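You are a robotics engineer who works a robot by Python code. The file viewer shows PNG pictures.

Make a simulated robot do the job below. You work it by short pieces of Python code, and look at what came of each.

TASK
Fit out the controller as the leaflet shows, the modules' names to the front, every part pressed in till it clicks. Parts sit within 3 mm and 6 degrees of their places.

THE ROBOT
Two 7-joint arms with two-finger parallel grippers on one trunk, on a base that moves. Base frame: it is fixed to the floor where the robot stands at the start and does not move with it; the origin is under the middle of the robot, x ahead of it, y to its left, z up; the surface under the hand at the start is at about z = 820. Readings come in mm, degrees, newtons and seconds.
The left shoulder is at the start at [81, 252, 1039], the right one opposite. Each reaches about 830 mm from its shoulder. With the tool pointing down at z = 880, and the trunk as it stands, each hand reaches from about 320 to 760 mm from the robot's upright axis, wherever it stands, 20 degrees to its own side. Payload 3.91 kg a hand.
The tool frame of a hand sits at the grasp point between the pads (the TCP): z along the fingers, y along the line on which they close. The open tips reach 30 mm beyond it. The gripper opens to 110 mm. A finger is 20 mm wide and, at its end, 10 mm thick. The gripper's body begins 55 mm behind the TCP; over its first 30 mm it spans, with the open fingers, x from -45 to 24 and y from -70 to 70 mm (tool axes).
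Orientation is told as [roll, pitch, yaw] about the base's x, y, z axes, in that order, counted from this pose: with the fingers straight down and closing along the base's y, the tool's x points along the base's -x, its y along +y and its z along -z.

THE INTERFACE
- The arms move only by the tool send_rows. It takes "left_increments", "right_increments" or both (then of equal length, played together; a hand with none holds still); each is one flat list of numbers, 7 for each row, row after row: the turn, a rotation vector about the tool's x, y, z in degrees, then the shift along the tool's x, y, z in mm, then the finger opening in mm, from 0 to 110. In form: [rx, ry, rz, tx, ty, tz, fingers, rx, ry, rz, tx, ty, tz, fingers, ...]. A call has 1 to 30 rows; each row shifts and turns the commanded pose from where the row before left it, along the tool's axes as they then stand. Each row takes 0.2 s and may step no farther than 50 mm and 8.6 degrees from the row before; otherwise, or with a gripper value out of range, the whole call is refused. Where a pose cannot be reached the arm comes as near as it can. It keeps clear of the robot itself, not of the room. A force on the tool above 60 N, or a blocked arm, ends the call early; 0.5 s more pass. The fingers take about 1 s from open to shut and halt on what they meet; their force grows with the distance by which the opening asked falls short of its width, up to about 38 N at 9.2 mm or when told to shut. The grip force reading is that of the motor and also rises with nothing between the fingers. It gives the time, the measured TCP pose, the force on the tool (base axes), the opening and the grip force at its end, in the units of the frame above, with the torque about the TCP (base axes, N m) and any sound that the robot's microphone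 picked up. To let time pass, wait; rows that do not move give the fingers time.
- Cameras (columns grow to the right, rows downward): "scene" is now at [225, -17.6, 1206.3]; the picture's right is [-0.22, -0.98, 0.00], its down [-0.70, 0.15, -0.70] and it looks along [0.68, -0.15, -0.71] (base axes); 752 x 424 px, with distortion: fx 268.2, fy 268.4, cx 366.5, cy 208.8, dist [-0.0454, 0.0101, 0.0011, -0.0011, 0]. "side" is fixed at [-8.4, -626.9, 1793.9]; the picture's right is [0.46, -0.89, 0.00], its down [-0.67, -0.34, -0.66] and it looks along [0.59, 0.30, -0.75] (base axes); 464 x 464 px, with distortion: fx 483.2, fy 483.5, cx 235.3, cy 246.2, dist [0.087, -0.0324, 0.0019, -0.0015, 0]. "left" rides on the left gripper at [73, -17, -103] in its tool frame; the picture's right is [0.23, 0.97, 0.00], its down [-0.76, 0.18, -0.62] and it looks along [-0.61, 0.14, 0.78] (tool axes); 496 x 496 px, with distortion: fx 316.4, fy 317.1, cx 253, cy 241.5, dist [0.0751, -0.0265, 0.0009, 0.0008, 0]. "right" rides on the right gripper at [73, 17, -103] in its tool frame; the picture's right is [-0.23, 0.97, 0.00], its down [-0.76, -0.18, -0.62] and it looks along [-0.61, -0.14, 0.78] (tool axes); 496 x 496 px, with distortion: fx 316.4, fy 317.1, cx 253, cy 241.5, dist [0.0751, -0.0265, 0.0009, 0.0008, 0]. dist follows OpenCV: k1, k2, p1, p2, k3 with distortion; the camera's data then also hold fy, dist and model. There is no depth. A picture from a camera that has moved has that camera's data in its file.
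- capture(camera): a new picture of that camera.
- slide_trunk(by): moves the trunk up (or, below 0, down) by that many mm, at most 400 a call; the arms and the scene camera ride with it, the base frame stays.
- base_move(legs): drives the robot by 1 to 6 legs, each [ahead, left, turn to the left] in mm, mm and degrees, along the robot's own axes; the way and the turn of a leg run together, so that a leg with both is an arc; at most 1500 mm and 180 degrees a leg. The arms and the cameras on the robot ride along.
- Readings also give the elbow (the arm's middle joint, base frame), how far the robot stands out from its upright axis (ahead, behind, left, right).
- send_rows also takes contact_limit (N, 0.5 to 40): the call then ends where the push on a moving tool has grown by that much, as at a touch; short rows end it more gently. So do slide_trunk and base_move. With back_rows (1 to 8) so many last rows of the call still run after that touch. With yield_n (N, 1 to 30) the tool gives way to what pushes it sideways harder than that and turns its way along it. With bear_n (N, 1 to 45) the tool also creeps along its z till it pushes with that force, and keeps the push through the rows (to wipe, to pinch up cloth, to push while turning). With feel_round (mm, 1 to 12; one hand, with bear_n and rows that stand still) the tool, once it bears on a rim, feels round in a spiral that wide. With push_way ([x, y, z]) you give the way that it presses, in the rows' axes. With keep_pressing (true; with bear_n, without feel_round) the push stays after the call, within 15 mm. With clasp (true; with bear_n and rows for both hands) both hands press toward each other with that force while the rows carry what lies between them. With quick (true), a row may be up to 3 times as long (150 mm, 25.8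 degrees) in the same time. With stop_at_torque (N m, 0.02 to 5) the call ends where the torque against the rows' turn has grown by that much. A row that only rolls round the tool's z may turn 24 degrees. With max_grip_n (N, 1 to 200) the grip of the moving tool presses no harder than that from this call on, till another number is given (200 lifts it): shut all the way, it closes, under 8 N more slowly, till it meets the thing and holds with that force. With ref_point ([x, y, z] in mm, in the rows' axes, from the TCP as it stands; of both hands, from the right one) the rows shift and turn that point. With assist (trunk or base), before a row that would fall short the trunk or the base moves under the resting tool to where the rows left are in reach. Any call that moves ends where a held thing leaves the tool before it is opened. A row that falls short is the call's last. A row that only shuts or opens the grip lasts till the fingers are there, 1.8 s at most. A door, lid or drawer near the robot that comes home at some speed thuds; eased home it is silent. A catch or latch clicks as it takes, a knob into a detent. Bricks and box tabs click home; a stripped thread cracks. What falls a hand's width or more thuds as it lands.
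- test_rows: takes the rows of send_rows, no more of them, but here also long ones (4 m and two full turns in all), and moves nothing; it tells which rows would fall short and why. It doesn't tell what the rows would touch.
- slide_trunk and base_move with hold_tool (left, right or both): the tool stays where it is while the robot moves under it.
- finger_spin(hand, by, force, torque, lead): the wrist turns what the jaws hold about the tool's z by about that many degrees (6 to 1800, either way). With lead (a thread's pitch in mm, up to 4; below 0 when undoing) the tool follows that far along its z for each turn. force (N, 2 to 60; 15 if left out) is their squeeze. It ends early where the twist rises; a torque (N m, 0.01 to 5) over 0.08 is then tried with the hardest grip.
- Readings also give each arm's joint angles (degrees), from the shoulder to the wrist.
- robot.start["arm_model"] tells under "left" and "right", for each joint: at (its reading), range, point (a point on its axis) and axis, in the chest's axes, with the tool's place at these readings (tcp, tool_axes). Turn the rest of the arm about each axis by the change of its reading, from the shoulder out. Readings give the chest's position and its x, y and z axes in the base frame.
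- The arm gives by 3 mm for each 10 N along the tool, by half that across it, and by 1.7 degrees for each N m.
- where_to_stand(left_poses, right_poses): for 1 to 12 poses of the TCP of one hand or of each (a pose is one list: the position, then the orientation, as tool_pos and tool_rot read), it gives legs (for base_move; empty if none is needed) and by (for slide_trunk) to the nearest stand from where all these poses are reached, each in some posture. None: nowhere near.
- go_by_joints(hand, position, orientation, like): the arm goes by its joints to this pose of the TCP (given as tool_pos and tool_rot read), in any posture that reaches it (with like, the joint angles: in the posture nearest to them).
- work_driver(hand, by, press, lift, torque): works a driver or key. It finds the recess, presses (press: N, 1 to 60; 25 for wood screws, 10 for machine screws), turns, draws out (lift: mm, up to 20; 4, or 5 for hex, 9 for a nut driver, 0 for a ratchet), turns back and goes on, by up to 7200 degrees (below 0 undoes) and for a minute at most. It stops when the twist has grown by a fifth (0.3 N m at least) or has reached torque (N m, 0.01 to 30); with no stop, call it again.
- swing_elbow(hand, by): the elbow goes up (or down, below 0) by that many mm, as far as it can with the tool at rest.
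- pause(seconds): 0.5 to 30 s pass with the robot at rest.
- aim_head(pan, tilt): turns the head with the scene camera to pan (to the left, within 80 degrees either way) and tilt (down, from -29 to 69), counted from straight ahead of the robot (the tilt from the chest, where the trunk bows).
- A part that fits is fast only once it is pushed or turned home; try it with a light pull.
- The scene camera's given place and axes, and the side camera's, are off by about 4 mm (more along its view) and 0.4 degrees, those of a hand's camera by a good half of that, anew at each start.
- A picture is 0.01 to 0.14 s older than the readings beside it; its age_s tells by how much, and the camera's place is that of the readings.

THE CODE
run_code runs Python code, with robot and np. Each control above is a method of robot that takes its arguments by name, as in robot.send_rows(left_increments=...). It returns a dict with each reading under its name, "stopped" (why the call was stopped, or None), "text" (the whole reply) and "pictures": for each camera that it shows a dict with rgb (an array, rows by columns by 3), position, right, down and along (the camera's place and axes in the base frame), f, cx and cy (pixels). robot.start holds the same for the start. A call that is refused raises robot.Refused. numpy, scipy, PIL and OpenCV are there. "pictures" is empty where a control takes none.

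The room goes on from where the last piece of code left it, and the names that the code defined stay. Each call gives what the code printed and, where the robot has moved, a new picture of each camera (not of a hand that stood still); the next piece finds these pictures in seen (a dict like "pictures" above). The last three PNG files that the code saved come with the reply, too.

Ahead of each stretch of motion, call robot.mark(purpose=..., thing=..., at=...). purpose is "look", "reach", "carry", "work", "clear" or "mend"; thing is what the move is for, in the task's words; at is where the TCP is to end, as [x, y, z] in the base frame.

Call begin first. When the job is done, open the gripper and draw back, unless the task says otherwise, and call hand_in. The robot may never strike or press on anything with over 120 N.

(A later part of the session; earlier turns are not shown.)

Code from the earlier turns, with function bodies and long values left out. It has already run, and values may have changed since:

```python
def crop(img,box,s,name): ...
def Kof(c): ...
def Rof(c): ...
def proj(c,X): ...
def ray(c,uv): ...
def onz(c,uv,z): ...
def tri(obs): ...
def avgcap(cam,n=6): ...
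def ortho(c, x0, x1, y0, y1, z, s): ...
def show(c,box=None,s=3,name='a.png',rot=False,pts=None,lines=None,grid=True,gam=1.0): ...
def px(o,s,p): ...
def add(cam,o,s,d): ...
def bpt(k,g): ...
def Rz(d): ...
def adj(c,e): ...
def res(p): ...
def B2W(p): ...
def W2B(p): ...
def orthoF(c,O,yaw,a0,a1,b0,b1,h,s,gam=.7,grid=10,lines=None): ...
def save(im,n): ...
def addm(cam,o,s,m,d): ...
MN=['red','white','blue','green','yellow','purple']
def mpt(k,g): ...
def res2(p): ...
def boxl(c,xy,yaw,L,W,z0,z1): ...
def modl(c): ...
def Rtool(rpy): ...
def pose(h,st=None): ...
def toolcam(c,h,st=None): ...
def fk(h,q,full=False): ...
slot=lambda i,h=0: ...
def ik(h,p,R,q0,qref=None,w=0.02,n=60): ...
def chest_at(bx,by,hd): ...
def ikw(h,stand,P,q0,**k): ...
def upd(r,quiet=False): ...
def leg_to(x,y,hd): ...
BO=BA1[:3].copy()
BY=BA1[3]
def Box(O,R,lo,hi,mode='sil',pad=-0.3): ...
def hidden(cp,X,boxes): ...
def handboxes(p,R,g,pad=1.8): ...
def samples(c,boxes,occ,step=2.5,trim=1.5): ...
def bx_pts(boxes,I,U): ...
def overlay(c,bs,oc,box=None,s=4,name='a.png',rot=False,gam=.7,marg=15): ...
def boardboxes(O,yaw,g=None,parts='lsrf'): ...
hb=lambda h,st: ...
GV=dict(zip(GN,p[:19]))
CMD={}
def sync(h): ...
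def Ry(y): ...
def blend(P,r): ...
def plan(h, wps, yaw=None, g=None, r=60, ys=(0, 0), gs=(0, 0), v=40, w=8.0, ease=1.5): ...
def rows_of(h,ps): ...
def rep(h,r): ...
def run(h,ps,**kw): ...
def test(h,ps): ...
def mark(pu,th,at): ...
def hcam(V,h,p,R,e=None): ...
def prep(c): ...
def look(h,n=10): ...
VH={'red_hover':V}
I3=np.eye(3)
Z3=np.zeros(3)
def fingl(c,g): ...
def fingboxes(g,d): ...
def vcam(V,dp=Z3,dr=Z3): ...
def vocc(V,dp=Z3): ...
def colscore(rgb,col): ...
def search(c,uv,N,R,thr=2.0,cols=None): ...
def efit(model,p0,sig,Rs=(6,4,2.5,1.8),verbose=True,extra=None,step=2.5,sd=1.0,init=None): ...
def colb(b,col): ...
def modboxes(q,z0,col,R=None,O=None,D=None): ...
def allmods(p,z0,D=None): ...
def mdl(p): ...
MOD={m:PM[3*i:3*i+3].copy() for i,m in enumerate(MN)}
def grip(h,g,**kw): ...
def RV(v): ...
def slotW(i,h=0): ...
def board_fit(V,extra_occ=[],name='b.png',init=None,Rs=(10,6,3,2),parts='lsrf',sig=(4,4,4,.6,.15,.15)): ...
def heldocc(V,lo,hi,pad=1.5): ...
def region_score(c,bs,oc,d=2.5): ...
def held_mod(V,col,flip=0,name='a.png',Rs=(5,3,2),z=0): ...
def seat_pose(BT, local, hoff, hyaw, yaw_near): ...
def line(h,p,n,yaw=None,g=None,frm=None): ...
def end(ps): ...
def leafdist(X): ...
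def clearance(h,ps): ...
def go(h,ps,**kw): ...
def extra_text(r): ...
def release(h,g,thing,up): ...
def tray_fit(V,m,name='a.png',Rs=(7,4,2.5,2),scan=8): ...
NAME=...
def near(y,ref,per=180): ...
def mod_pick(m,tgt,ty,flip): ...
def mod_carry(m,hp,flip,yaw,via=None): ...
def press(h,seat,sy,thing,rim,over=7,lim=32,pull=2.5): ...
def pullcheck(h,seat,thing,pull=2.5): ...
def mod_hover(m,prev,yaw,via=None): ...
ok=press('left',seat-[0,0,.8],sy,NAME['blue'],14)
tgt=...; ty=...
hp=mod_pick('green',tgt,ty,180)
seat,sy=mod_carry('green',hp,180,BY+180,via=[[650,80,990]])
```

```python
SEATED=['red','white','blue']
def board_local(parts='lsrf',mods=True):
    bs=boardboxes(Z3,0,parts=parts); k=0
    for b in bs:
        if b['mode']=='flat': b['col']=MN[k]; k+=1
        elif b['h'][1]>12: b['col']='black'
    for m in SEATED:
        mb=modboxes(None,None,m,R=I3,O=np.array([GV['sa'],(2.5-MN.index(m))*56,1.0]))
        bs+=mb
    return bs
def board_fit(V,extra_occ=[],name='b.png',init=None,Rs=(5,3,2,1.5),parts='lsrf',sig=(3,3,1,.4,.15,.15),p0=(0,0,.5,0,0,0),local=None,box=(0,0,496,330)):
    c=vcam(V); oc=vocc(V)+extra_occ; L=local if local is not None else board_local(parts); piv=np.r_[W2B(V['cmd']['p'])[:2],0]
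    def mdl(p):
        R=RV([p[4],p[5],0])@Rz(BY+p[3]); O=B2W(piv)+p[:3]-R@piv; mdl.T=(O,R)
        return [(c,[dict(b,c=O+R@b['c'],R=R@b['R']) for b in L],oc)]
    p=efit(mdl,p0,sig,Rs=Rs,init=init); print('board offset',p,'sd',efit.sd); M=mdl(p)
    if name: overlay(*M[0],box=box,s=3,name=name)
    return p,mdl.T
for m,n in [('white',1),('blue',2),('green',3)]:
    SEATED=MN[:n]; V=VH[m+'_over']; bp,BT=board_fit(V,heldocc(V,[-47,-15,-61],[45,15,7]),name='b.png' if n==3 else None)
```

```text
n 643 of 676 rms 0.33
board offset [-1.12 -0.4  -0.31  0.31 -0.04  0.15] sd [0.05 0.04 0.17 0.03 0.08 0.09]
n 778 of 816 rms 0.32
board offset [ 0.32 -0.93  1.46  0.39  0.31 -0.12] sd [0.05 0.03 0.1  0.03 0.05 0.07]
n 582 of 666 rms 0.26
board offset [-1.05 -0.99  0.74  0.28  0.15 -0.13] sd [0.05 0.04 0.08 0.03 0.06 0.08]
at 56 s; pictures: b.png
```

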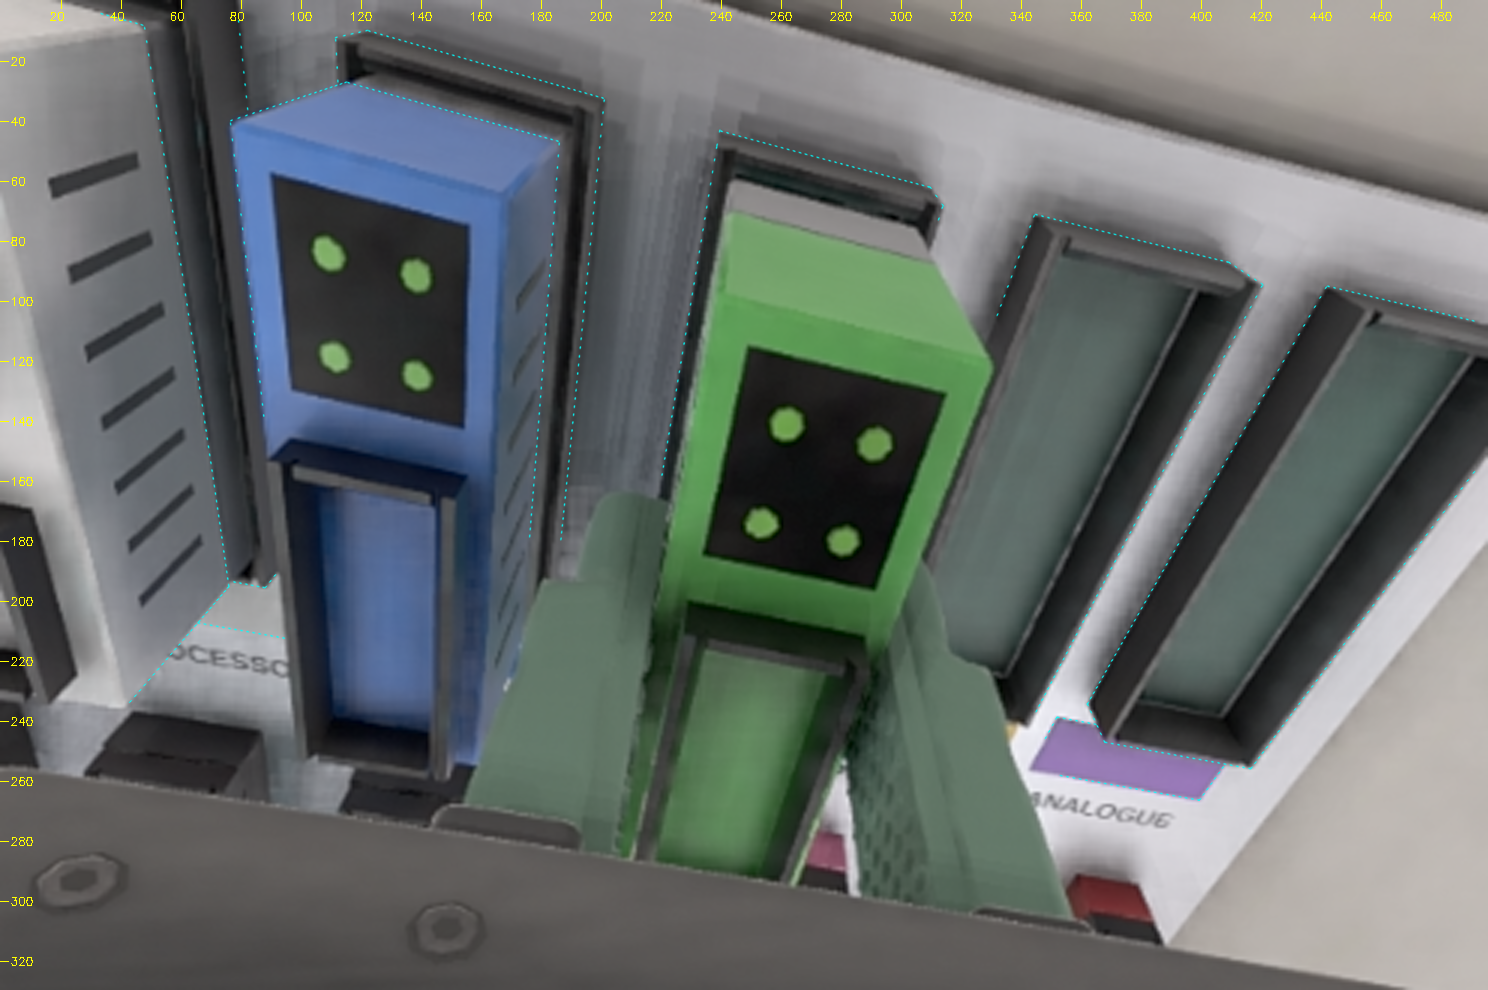

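```python
def mod_seat(V,m,flip,yaw):
    i=MN.index(m); hp=held_mod(V,m,flip,name='a.png')
    bp,BT=board_fit(V,heldocc(V,hp[:3]+[-45,-15,-60],hp[:3]+[45,15,7]))
    hoff=hp[:3]+RV(hp[3:]*[0,.3,1])@[0,0,-60]
    seat,sy=seat_pose(BT,[GV['sa'],(2.5-i)*56,1.0],hoff,hp[5],yaw); print('seat',seat,sy,'from',CMD['left']['p'])
    return seat,sy
def mod_carry(m,hp,flip,yaw,via=None):
    i=MN.index(m); p0=CMD['left']['p']; hv=slotW(i,60+14.7+13)+[-.8,-.9,0]-Rz(yaw)@[hp[0],0,hp[2]]
    mark('carry',NAME[m],hv-[0,0,26])
    ps=plan('left',[np.r_[p0[:2],990]]+(via or [])+[np.r_[hv[:2],985],hv],yaw=yaw+.25,r=[(32,70)]+[100]*len(via or [])+[(70,22)],ys=(70,55))
    r=go('left',ps); V=look('left'); VH[m+'_over']=V
    return mod_seat(V,m,flip,yaw)
seat,sy=mod_seat(VH['green_over'],'green',180,BY+180)
ok=press('left',seat,sy,NAME['green'],14); print(ok)
if ok: SEATED=MN[:4]; tgt,ty=mod_hover('yellow','green',MOD['yellow'][2]+180,via=[[610,70,965]])
```

```text
n 108 of 116 rms 0.37
held top centre, rot [-1.74 -0.11 -0.2  -0.14  1.15  0.13] sd [0.23 0.22 0.67 0.27 0.33 0.24]
n 584 of 668 rms 0.26
board offset [-1.04 -0.99  0.75  0.28  0.15 -0.13] sd [0.05 0.04 0.08 0.03 0.06 0.08]
seat [ 545.71 -219.49  888.45] 173.85636709054657 from [ 547.42 -218.47  913.36]
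t 58.6 pos [546.2, -217.6, 890.6] rot [0.0, 0.2, 173.8] d [0.5 1.9 9.2] F [2.5, 4.0, 15.9] T [0.18, 0.01, 0.02] gap 29.4 37.9 stop None ['left_mean force: [3.38, 4.79, 15.46]', 'right_mean force: [0.21, 0.13, -0.4]', 'heard: snap']
t 59.5 pos [546.2, -217.7, 890.6] rot [-0.1, 0.1, 173.8] d [ 0.5  1.8 -0.3] F [2.3, 2.5, -3.5] T [0.06, -0.11, 0.02] gap 29.4 38.1 stop None ['left_mean force: [2.38, 2.76, -3.97]', 'right_mean force: [0.04, 0.32, 0.02]']
True
t 60.5 pos [546.3, -217.8, 890.9] rot [-0.1, 0.1, 173.8] d [ 0.6  1.7 -0. ] F [-0.3, 0.8, 0.6] T [0.02, 0.02, 0.02] gap 40.4 0.1 stop None ['left_mean force: [0.31, -0.07, -1.0]', 'right_mean force: [-0.04, 0.23, 0.03]']
18 rows; leaflet clearance 76 ; every row is in reach
t 64.6 pos [767.2, 293.6, 941.4] rot [-0.1, -0.1, 161.6] d [-1.5  0.9  3.4] F [0.2, 0.4, 0.9] T [0.03, -0.03, -0.01] gap 51.5 0.0 stop None []
[133.2, 82.3, -84.2, 78.0, -92.0, 105.2, 1.1]
n 163 of 163 rms 0.25
yellow offset [-0.02 -0.15 -0.84 -0.15] sd [0.12 0.06 0.48 0.11]
[768.73 292.58 882.46] -18.564386762089047
at 65 s; pictures: scene, left, side, b.png, a.png
```

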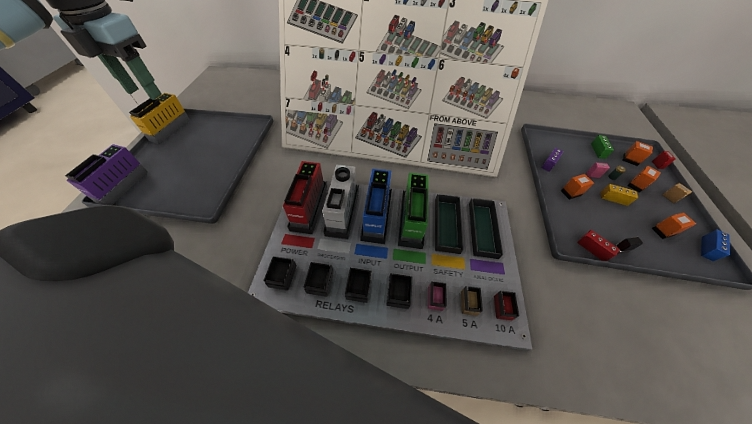

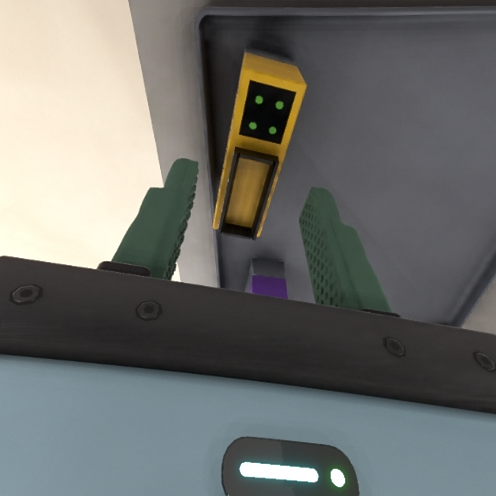

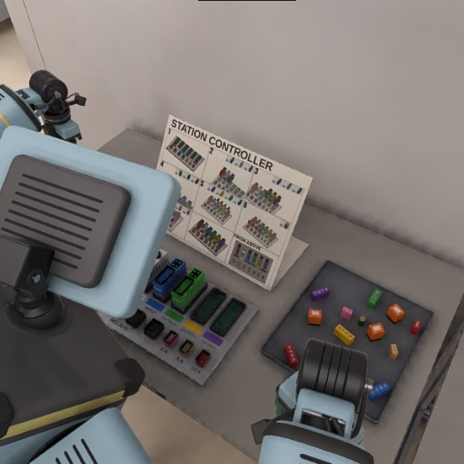

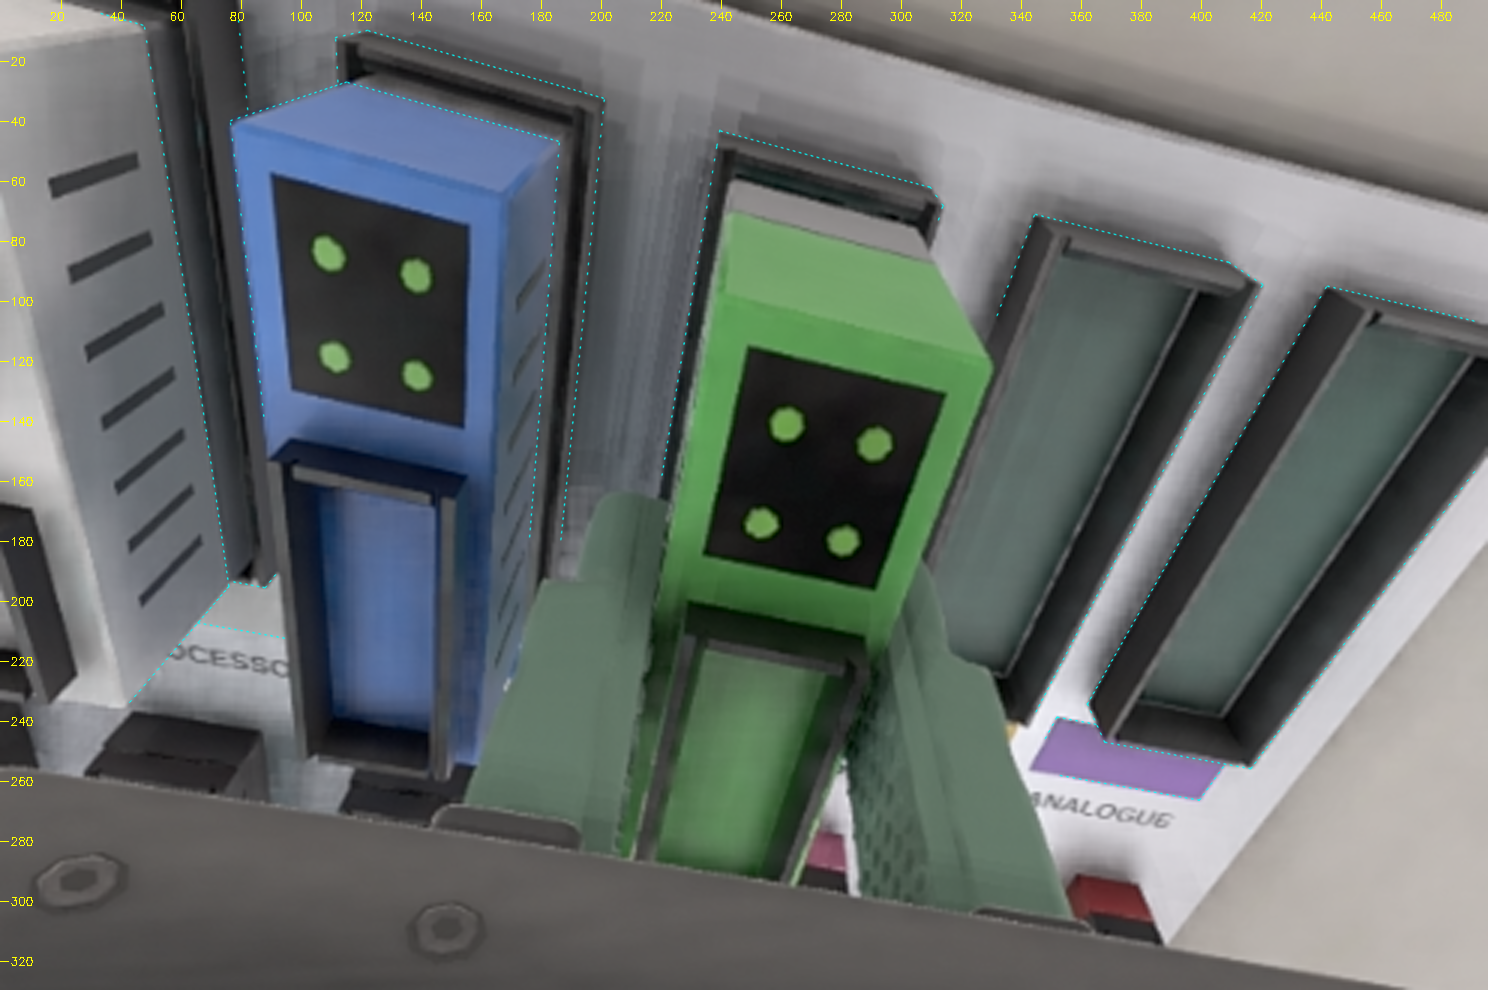

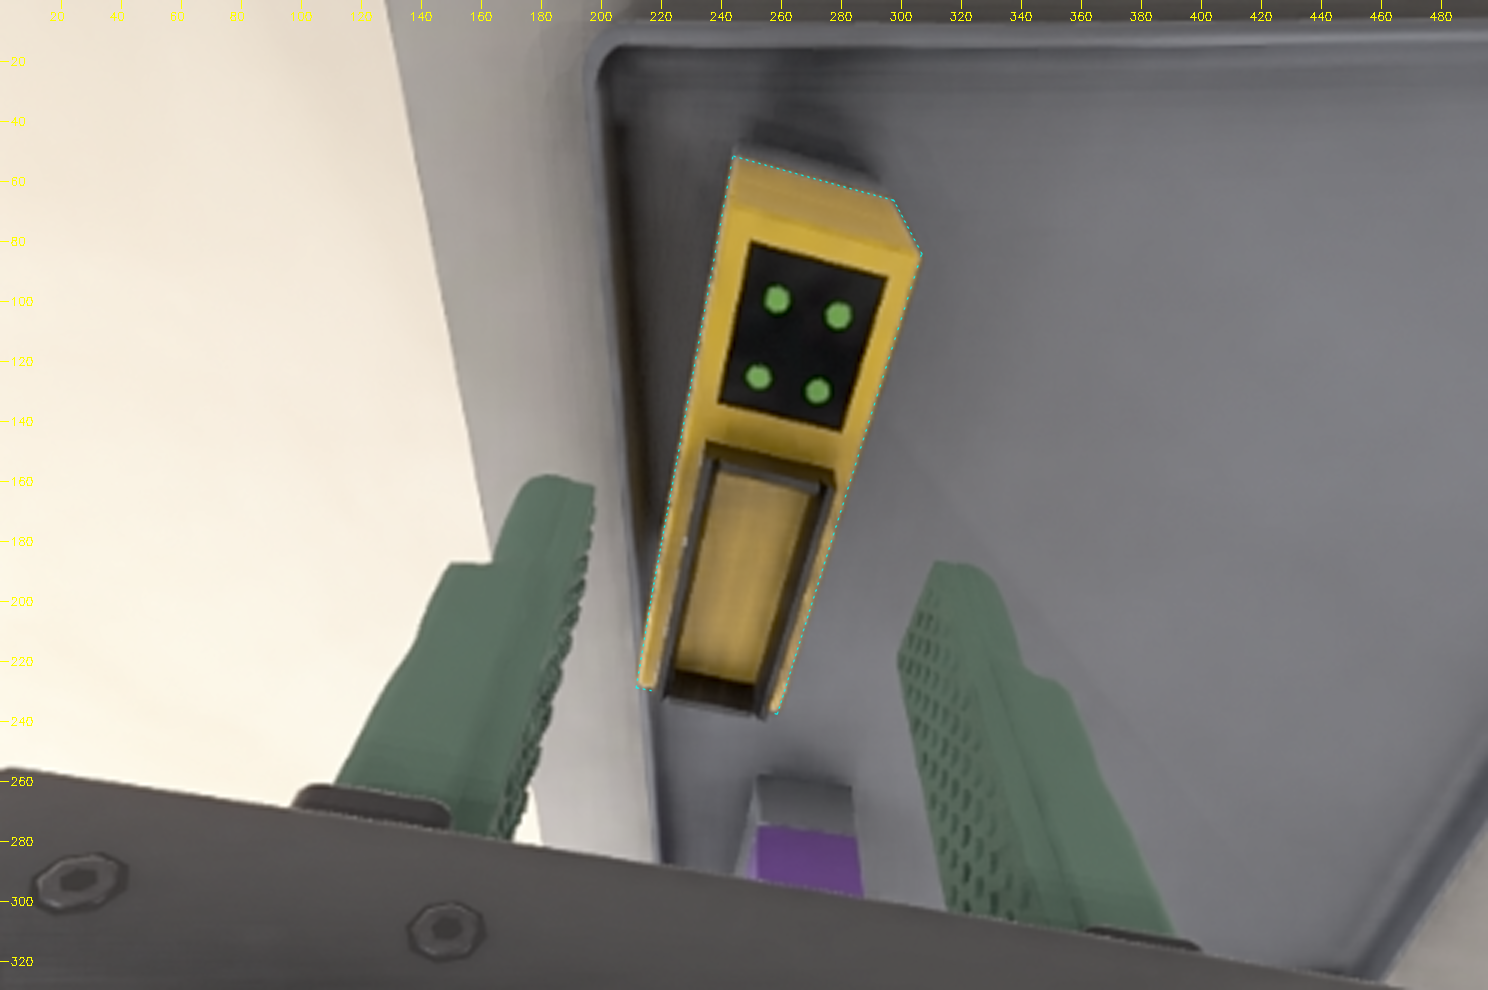

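```python
hp=mod_pick('yellow',tgt,ty,180)
seat,sy=mod_carry('yellow',hp,180,BY+180,via=[[610,60,990]])
```

```text
t 66.5 pos [767.1, 292.3, 884.2] rot [-0.2, -0.1, 161.2] d [-1.6 -0.3  1.7] F [0.4, 0.4, -0.1] T [-0.01, -0.02, -0.03] gap 29.8 37.9 stop None []
n 116 of 116 rms 0.34
held top centre, rot [ 1.51  0.3  -0.57 -0.04  0.71  0.34] sd [0.23 0.2  0.63 0.26 0.33 0.17]
21 rows; leaflet clearance 76 ; every row is in reach
t 71.2 pos [542.5, -275.8, 914.6] rot [0.0, 0.1, 174.0] d [-0.9 -0.4 -0.2] F [-0.4, -0.4, -1.5] T [-0.04, 0.01, 0.01] gap 29.8 38.4 stop None []
[133.5, 16.8, -89.2, 99.2, -80.6, 92.1, 100.6]
n 113 of 113 rms 0.38
held top centre, rot [ 1.39  0.29 -0.5  -0.06  0.68  0.28] sd [0.23 0.21 0.65 0.26 0.34 0.22]
n 449 of 484 rms 0.30
board offset [-0.24 -0.29  1.15  0.16  0.14  0.07] sd [0.06 0.04 0.11 0.05 0.08 0.1 ]
seat [ 543.68 -274.42  889.15] 173.57338159363482 from [ 543.42 -275.36  914.77]
at 71 s; pictures: scene, left, side, a.png, b.png
```

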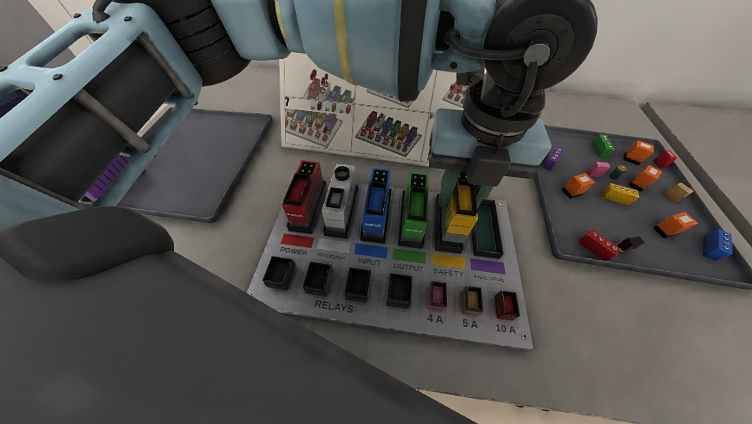

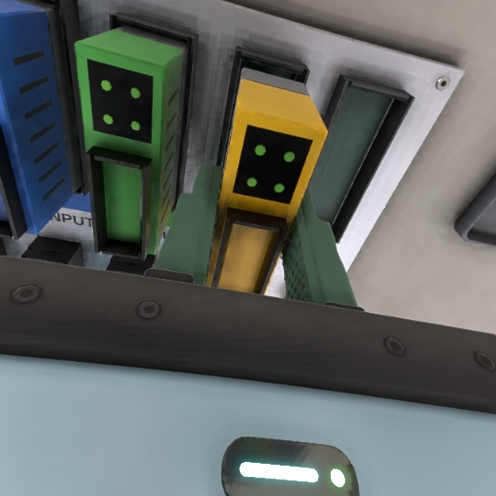

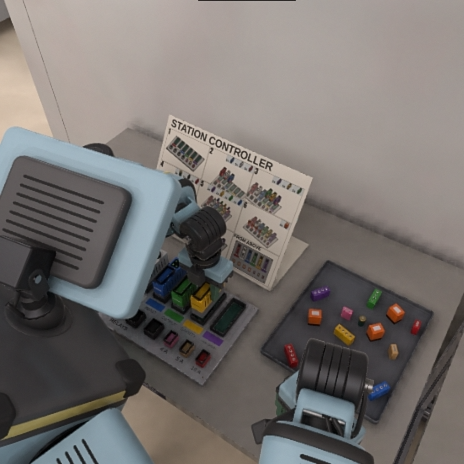

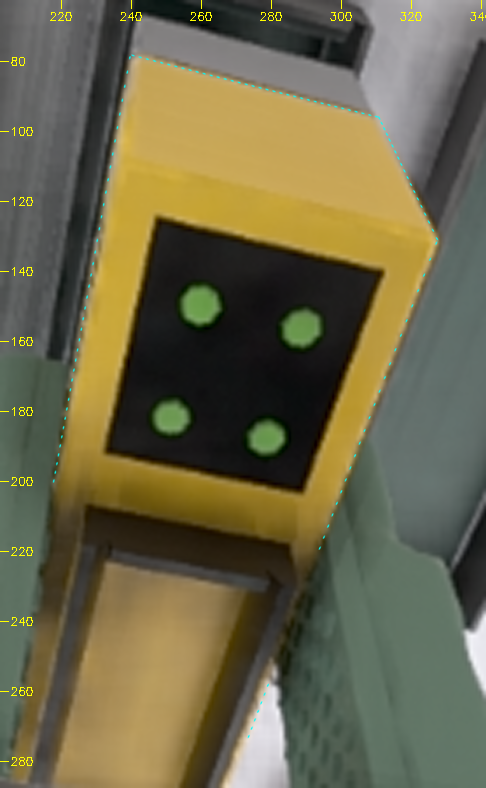

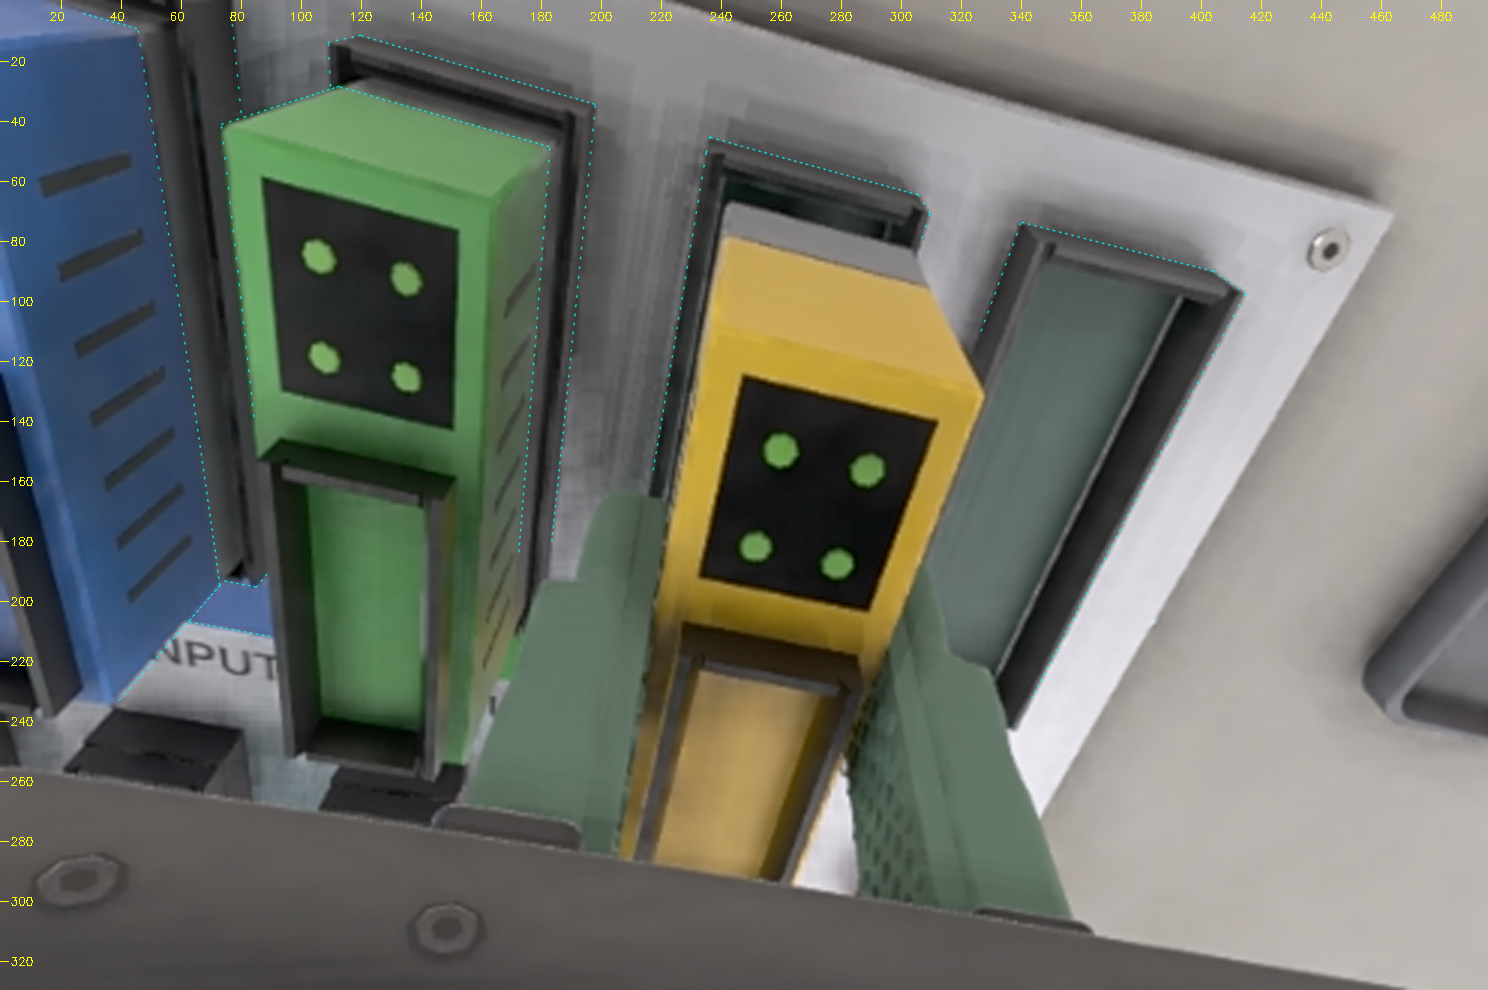

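```python
ok=press('left',seat,sy+.2,NAME['yellow'],14); print(ok)
if ok: SEATED=MN[:5]; tgt,ty=mod_hover('purple','yellow',MOD['purple'][2]+180)
```

```text
t 73.3 pos [543.4, -275.0, 890.6] rot [0.0, 0.1, 174.1] d [-0.3 -0.6  8.4] F [3.5, 1.6, 16.2] T [0.16, 0.14, -0.03] gap 29.8 38.1 stop None ['left_mean force: [1.7, 2.53, 14.75]', 'right_mean force: [0.06, 0.21, -0.02]', 'heard: snap']
t 74.2 pos [543.4, -275.0, 890.7] rot [0.0, 0.1, 174.1] d [-0.3 -0.6 -1. ] F [2.6, 0.0, -4.1] T [0.01, 0.03, 0.0] gap 29.8 37.5 stop None ['left_mean force: [2.6, -0.67, -4.23]', 'right_mean force: [0.35, -0.09, 0.4]']
True
t 74.9 pos [541.8, -274.5, 892.3] rot [0.0, 0.1, 174.0] d [-1.9 -0.1  0.6] F [-0.6, -0.1, 0.2] T [0.0, 0.04, 0.0] gap 40.6 0.1 stop None ['left_mean force: [1.1, -0.25, -1.7]', 'right_mean force: [-0.13, -0.03, -0.37]']
18 rows; leaflet clearance 71 ; every row is in reach
t 79.1 pos [604.1, 302.4, 939.6] rot [0.3, -0.2, 164.8] d [0.4 1.6 1.6] F [1.0, -0.3, -0.9] T [0.01, 0.01, -0.01] gap 51.7 0.0 stop None []
[125.0, 109.2, -74.3, 114.7, -82.9, 105.7, 15.4]
n 162 of 163 rms 0.38
purple offset [-1.69  0.84 -0.99  0.17] sd [0.16 0.07 0.54 0.12]
[602.03 301.6  882.31] -14.794491222047585
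at 79 s; pictures: scene, left, side, a.png
```

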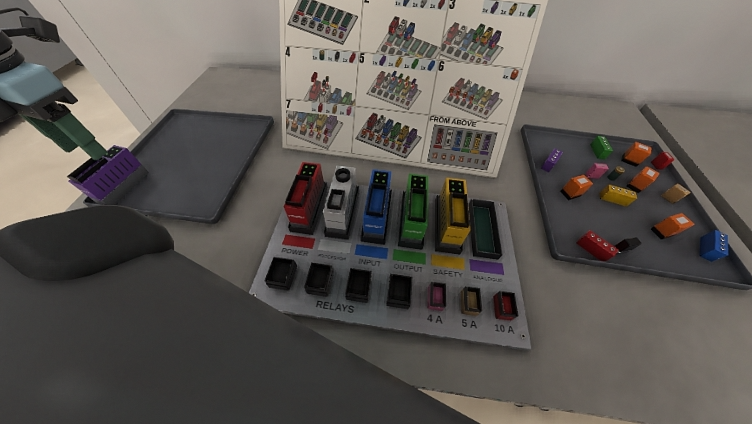

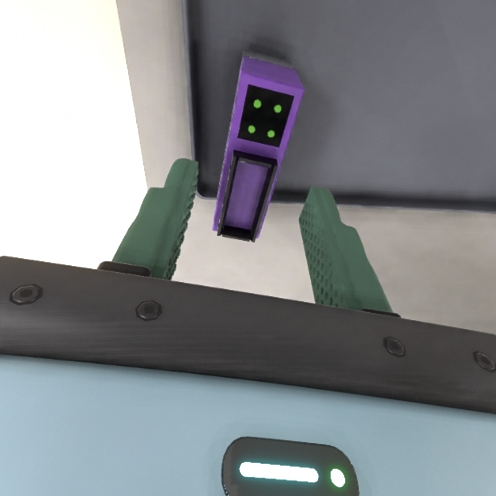

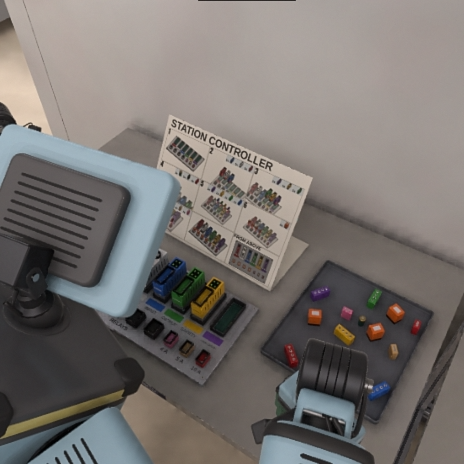

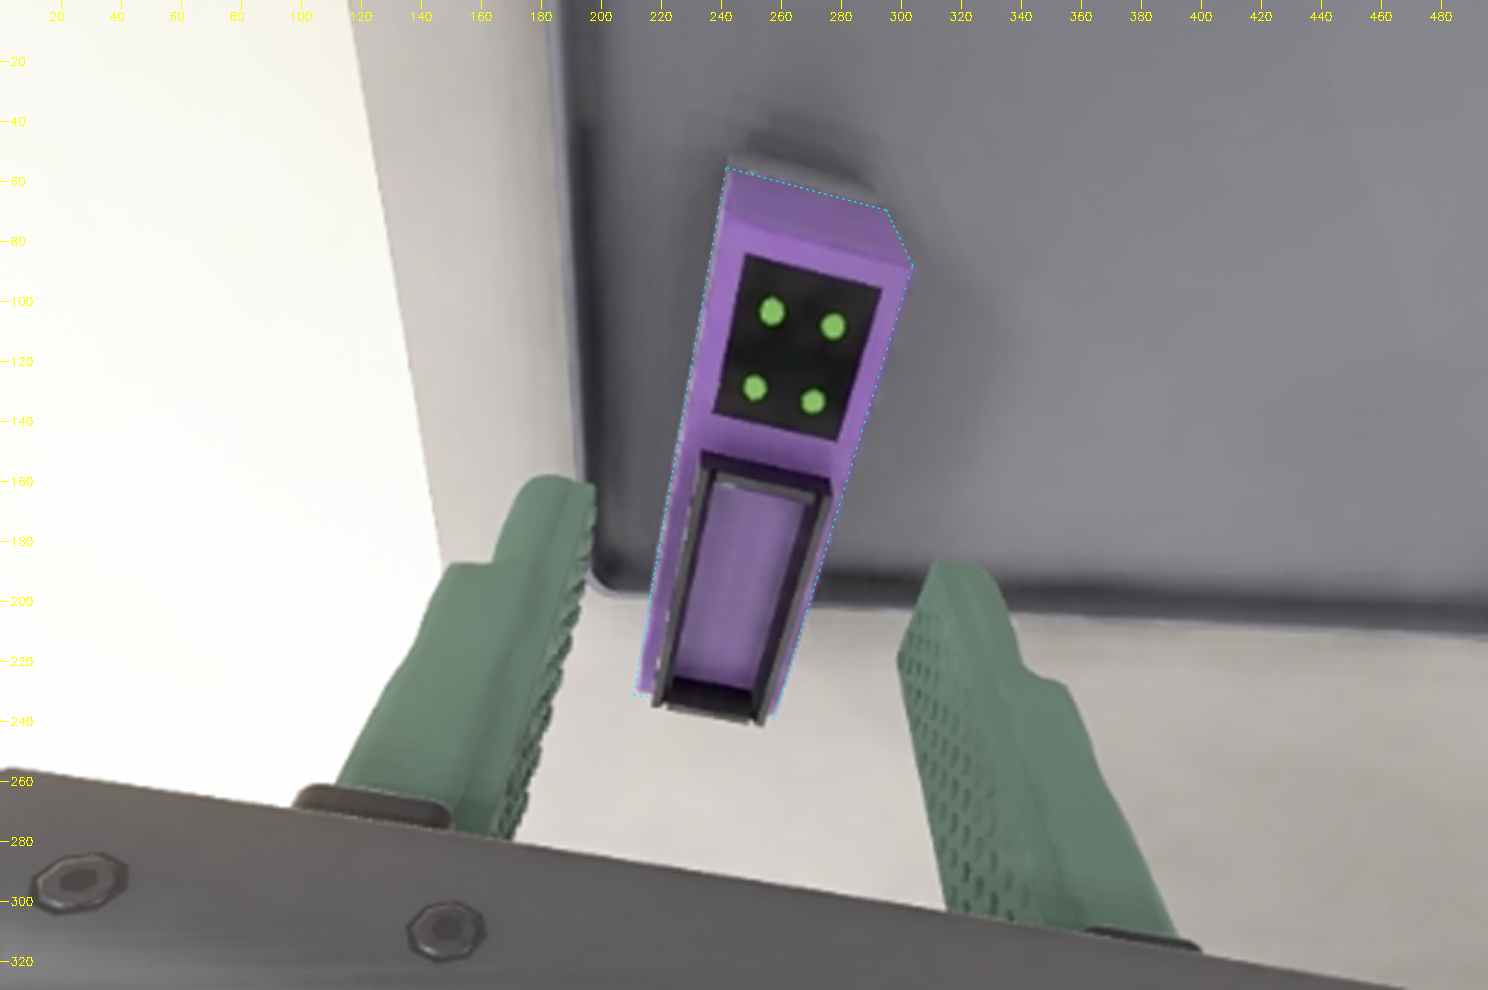

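```python
hp=mod_pick('purple',tgt,ty,180)
seat,sy=mod_carry('purple',hp,180,BY+180)
```

```text
t 80.8 pos [600.9, 303.3, 883.3] rot [0.2, -0.2, 165.4] d [-1.1  1.7  1. ] F [0.4, 0.0, -0.2] T [0.04, 0.01, 0.01] gap 29.8 38.1 stop None []
n 111 of 114 rms 0.25
held top centre, rot [-0.87 -0.13  0.66 -0.12  0.47 -0.28] sd [0.23 0.23 0.66 0.26 0.35 0.22]
22 rows; leaflet clearance 76 ; every row is in reach
t 85.6 pos [533.2, -328.7, 916.7] rot [0.1, 0.0, 173.9] d [-1.7  2.1  3.2] F [1.7, 0.7, -1.3] T [0.0, 0.0, 0.01] gap 29.7 38.0 stop None []
[131.9, 7.2, -86.9, 88.3, -82.4, 94.2, 99.6]
n 117 of 117 rms 0.45
held top centre, rot [-0.59  0.51 -0.03 -0.13  0.98  0.6 ] sd [0.24 0.21 0.71 0.26 0.34 0.22]
n 323 of 408 rms 0.34
board offset [-0.4  -0.39 -0.41 -0.39 -0.28 -0.18] sd [0.09 0.07 0.21 0.06 0.09 0.1 ]
seat [ 535.35 -329.73  887.12] 172.7148773764274 from [ 534.91 -330.76  913.54]
at 86 s; pictures: scene, left, side, a.png, b.png
```

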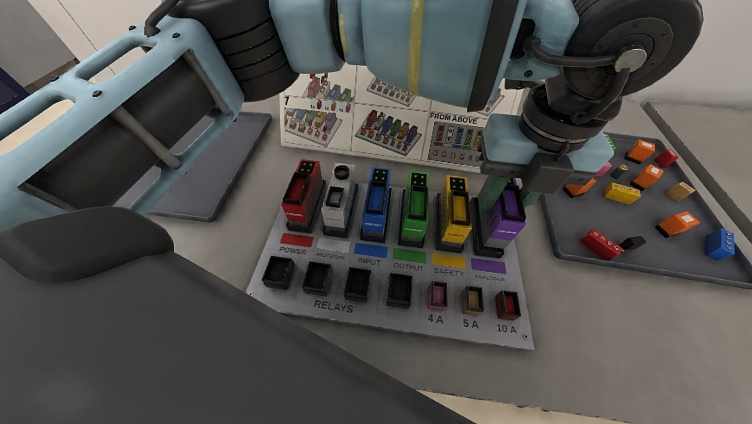

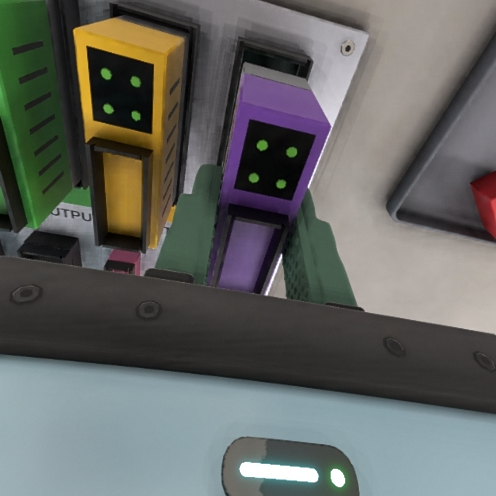

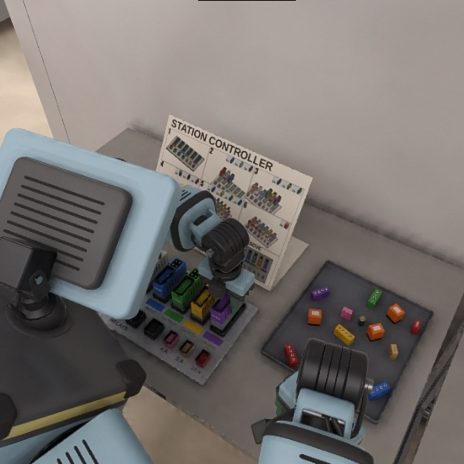

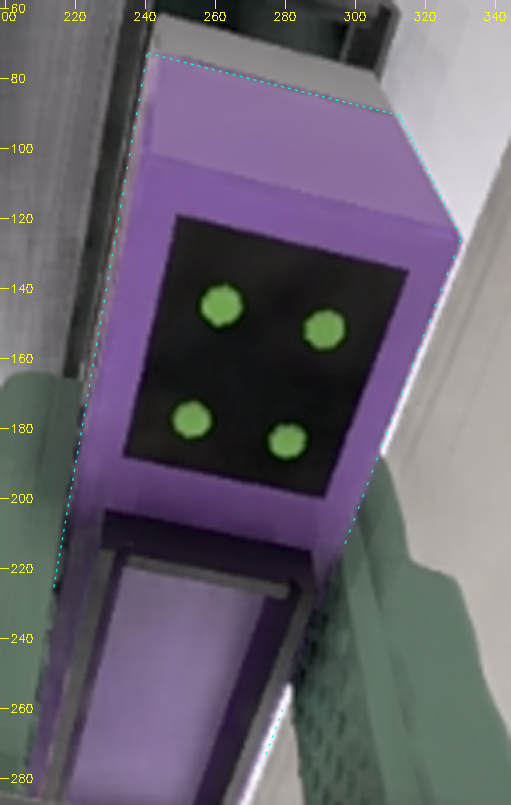

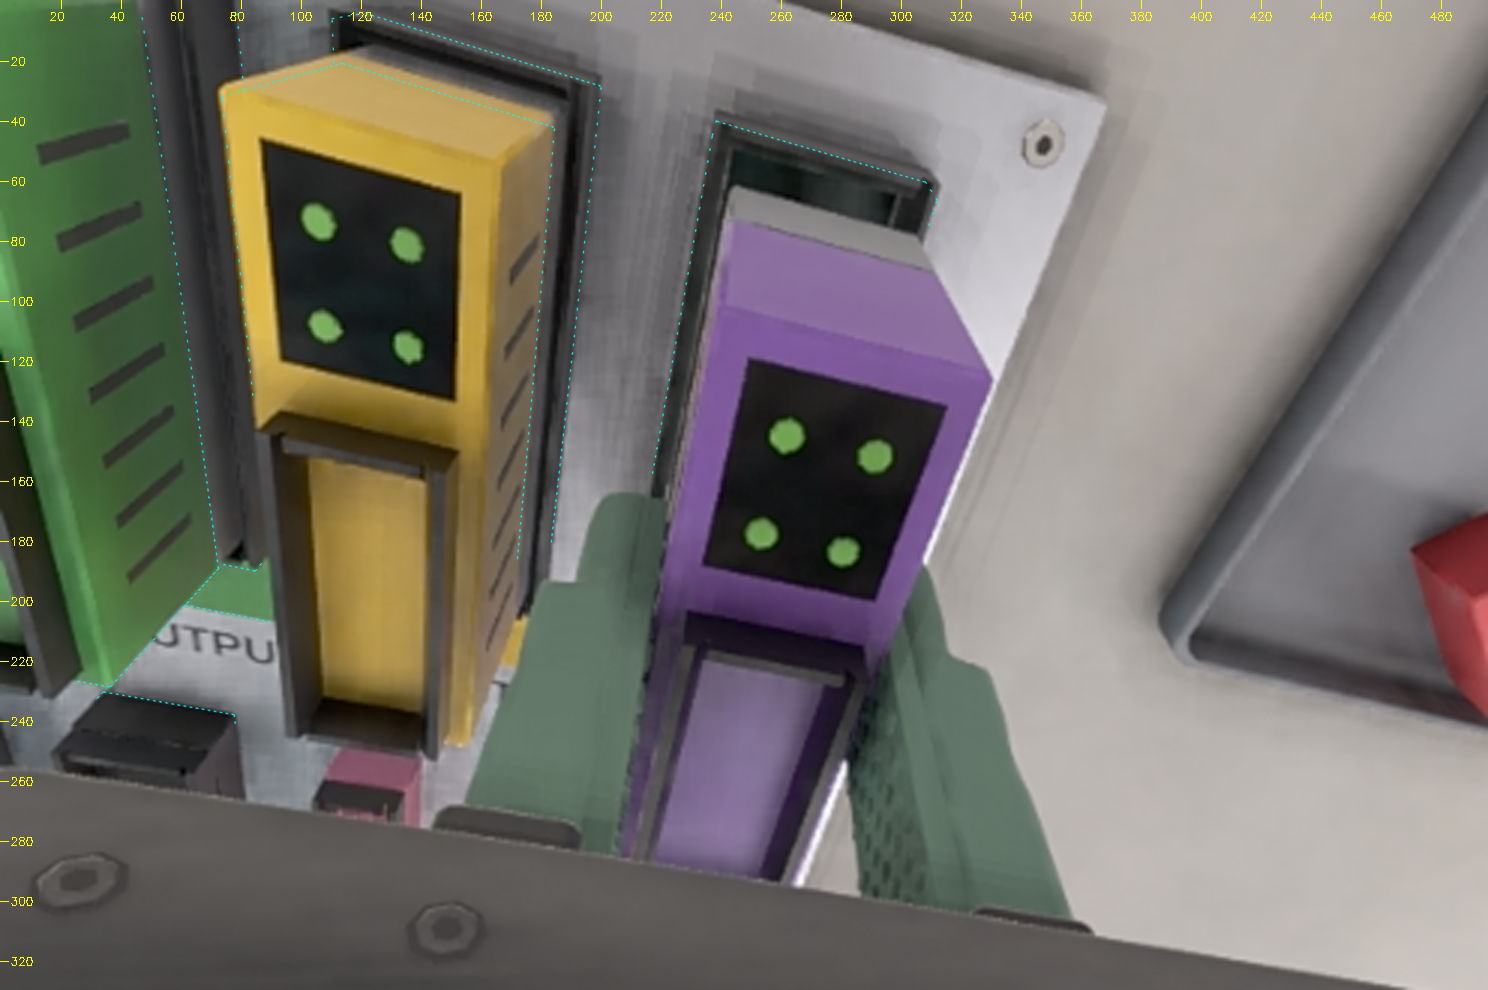

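```python
def board_scan(V,oc,local=None,rng=4):
    c=vcam(V); oc=vocc(V)+oc; L=local if local is not None else board_local(); R=Rz(BY); best=None
    for x in np.arange(-rng,rng+.1,1):
        for y in np.arange(-rng,rng+.1,2):
            O=BO+[x,y,.5]; s=region_score(c,[dict(b,c=O+R@b['c'],R=R@b['R']) for b in L],oc,d=2)
            if best is None or s>best[0]: best=(s,x,y)
    return np.array([best[1],best[2],.5,0,0,0])
V=VH['purple_over']; oc=heldocc(V,[-47,-15,-61],[45,15,7])
i0=board_scan(V,oc); print(i0); bp,BT=board_fit(V,oc,init=i0,name=None)
r=upd(robot.pause(seconds=0.5)); rep('left',r)
V=look('left'); i0=board_scan(V,oc); print(i0); bp,BT=board_fit(V,oc,init=i0)
```

```text
[2.  0.  0.5 0.  0.  0. ]
n 372 of 401 rms 0.30
board offset [ 1.41 -0.8  -0.13  0.06 -0.05 -0.16] sd [0.09 0.07 0.2  0.07 0.08 0.09]
t 86.1 pos [533.3, -328.7, 916.5] rot [0.1, 0.0, 173.8] d [-1.6  2.1  3. ] F [-0.2, 0.9, -1.2] T [0.0, -0.01, -0.01] gap 29.7 38.9 stop None ['left_mean force: [0.14, 0.0, -1.24]', 'right_mean force: [0.2, 0.19, 0.28]']
[0.  0.  0.5 0.  0.  0. ]
n 316 of 405 rms 0.34
board offset [-0.42 -0.38 -0.14 -0.36 -0.28 -0.18] sd [0.09 0.07 0.21 0.07 0.09 0.1 ]
at 86 s; pictures: scene, side, b.png
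```

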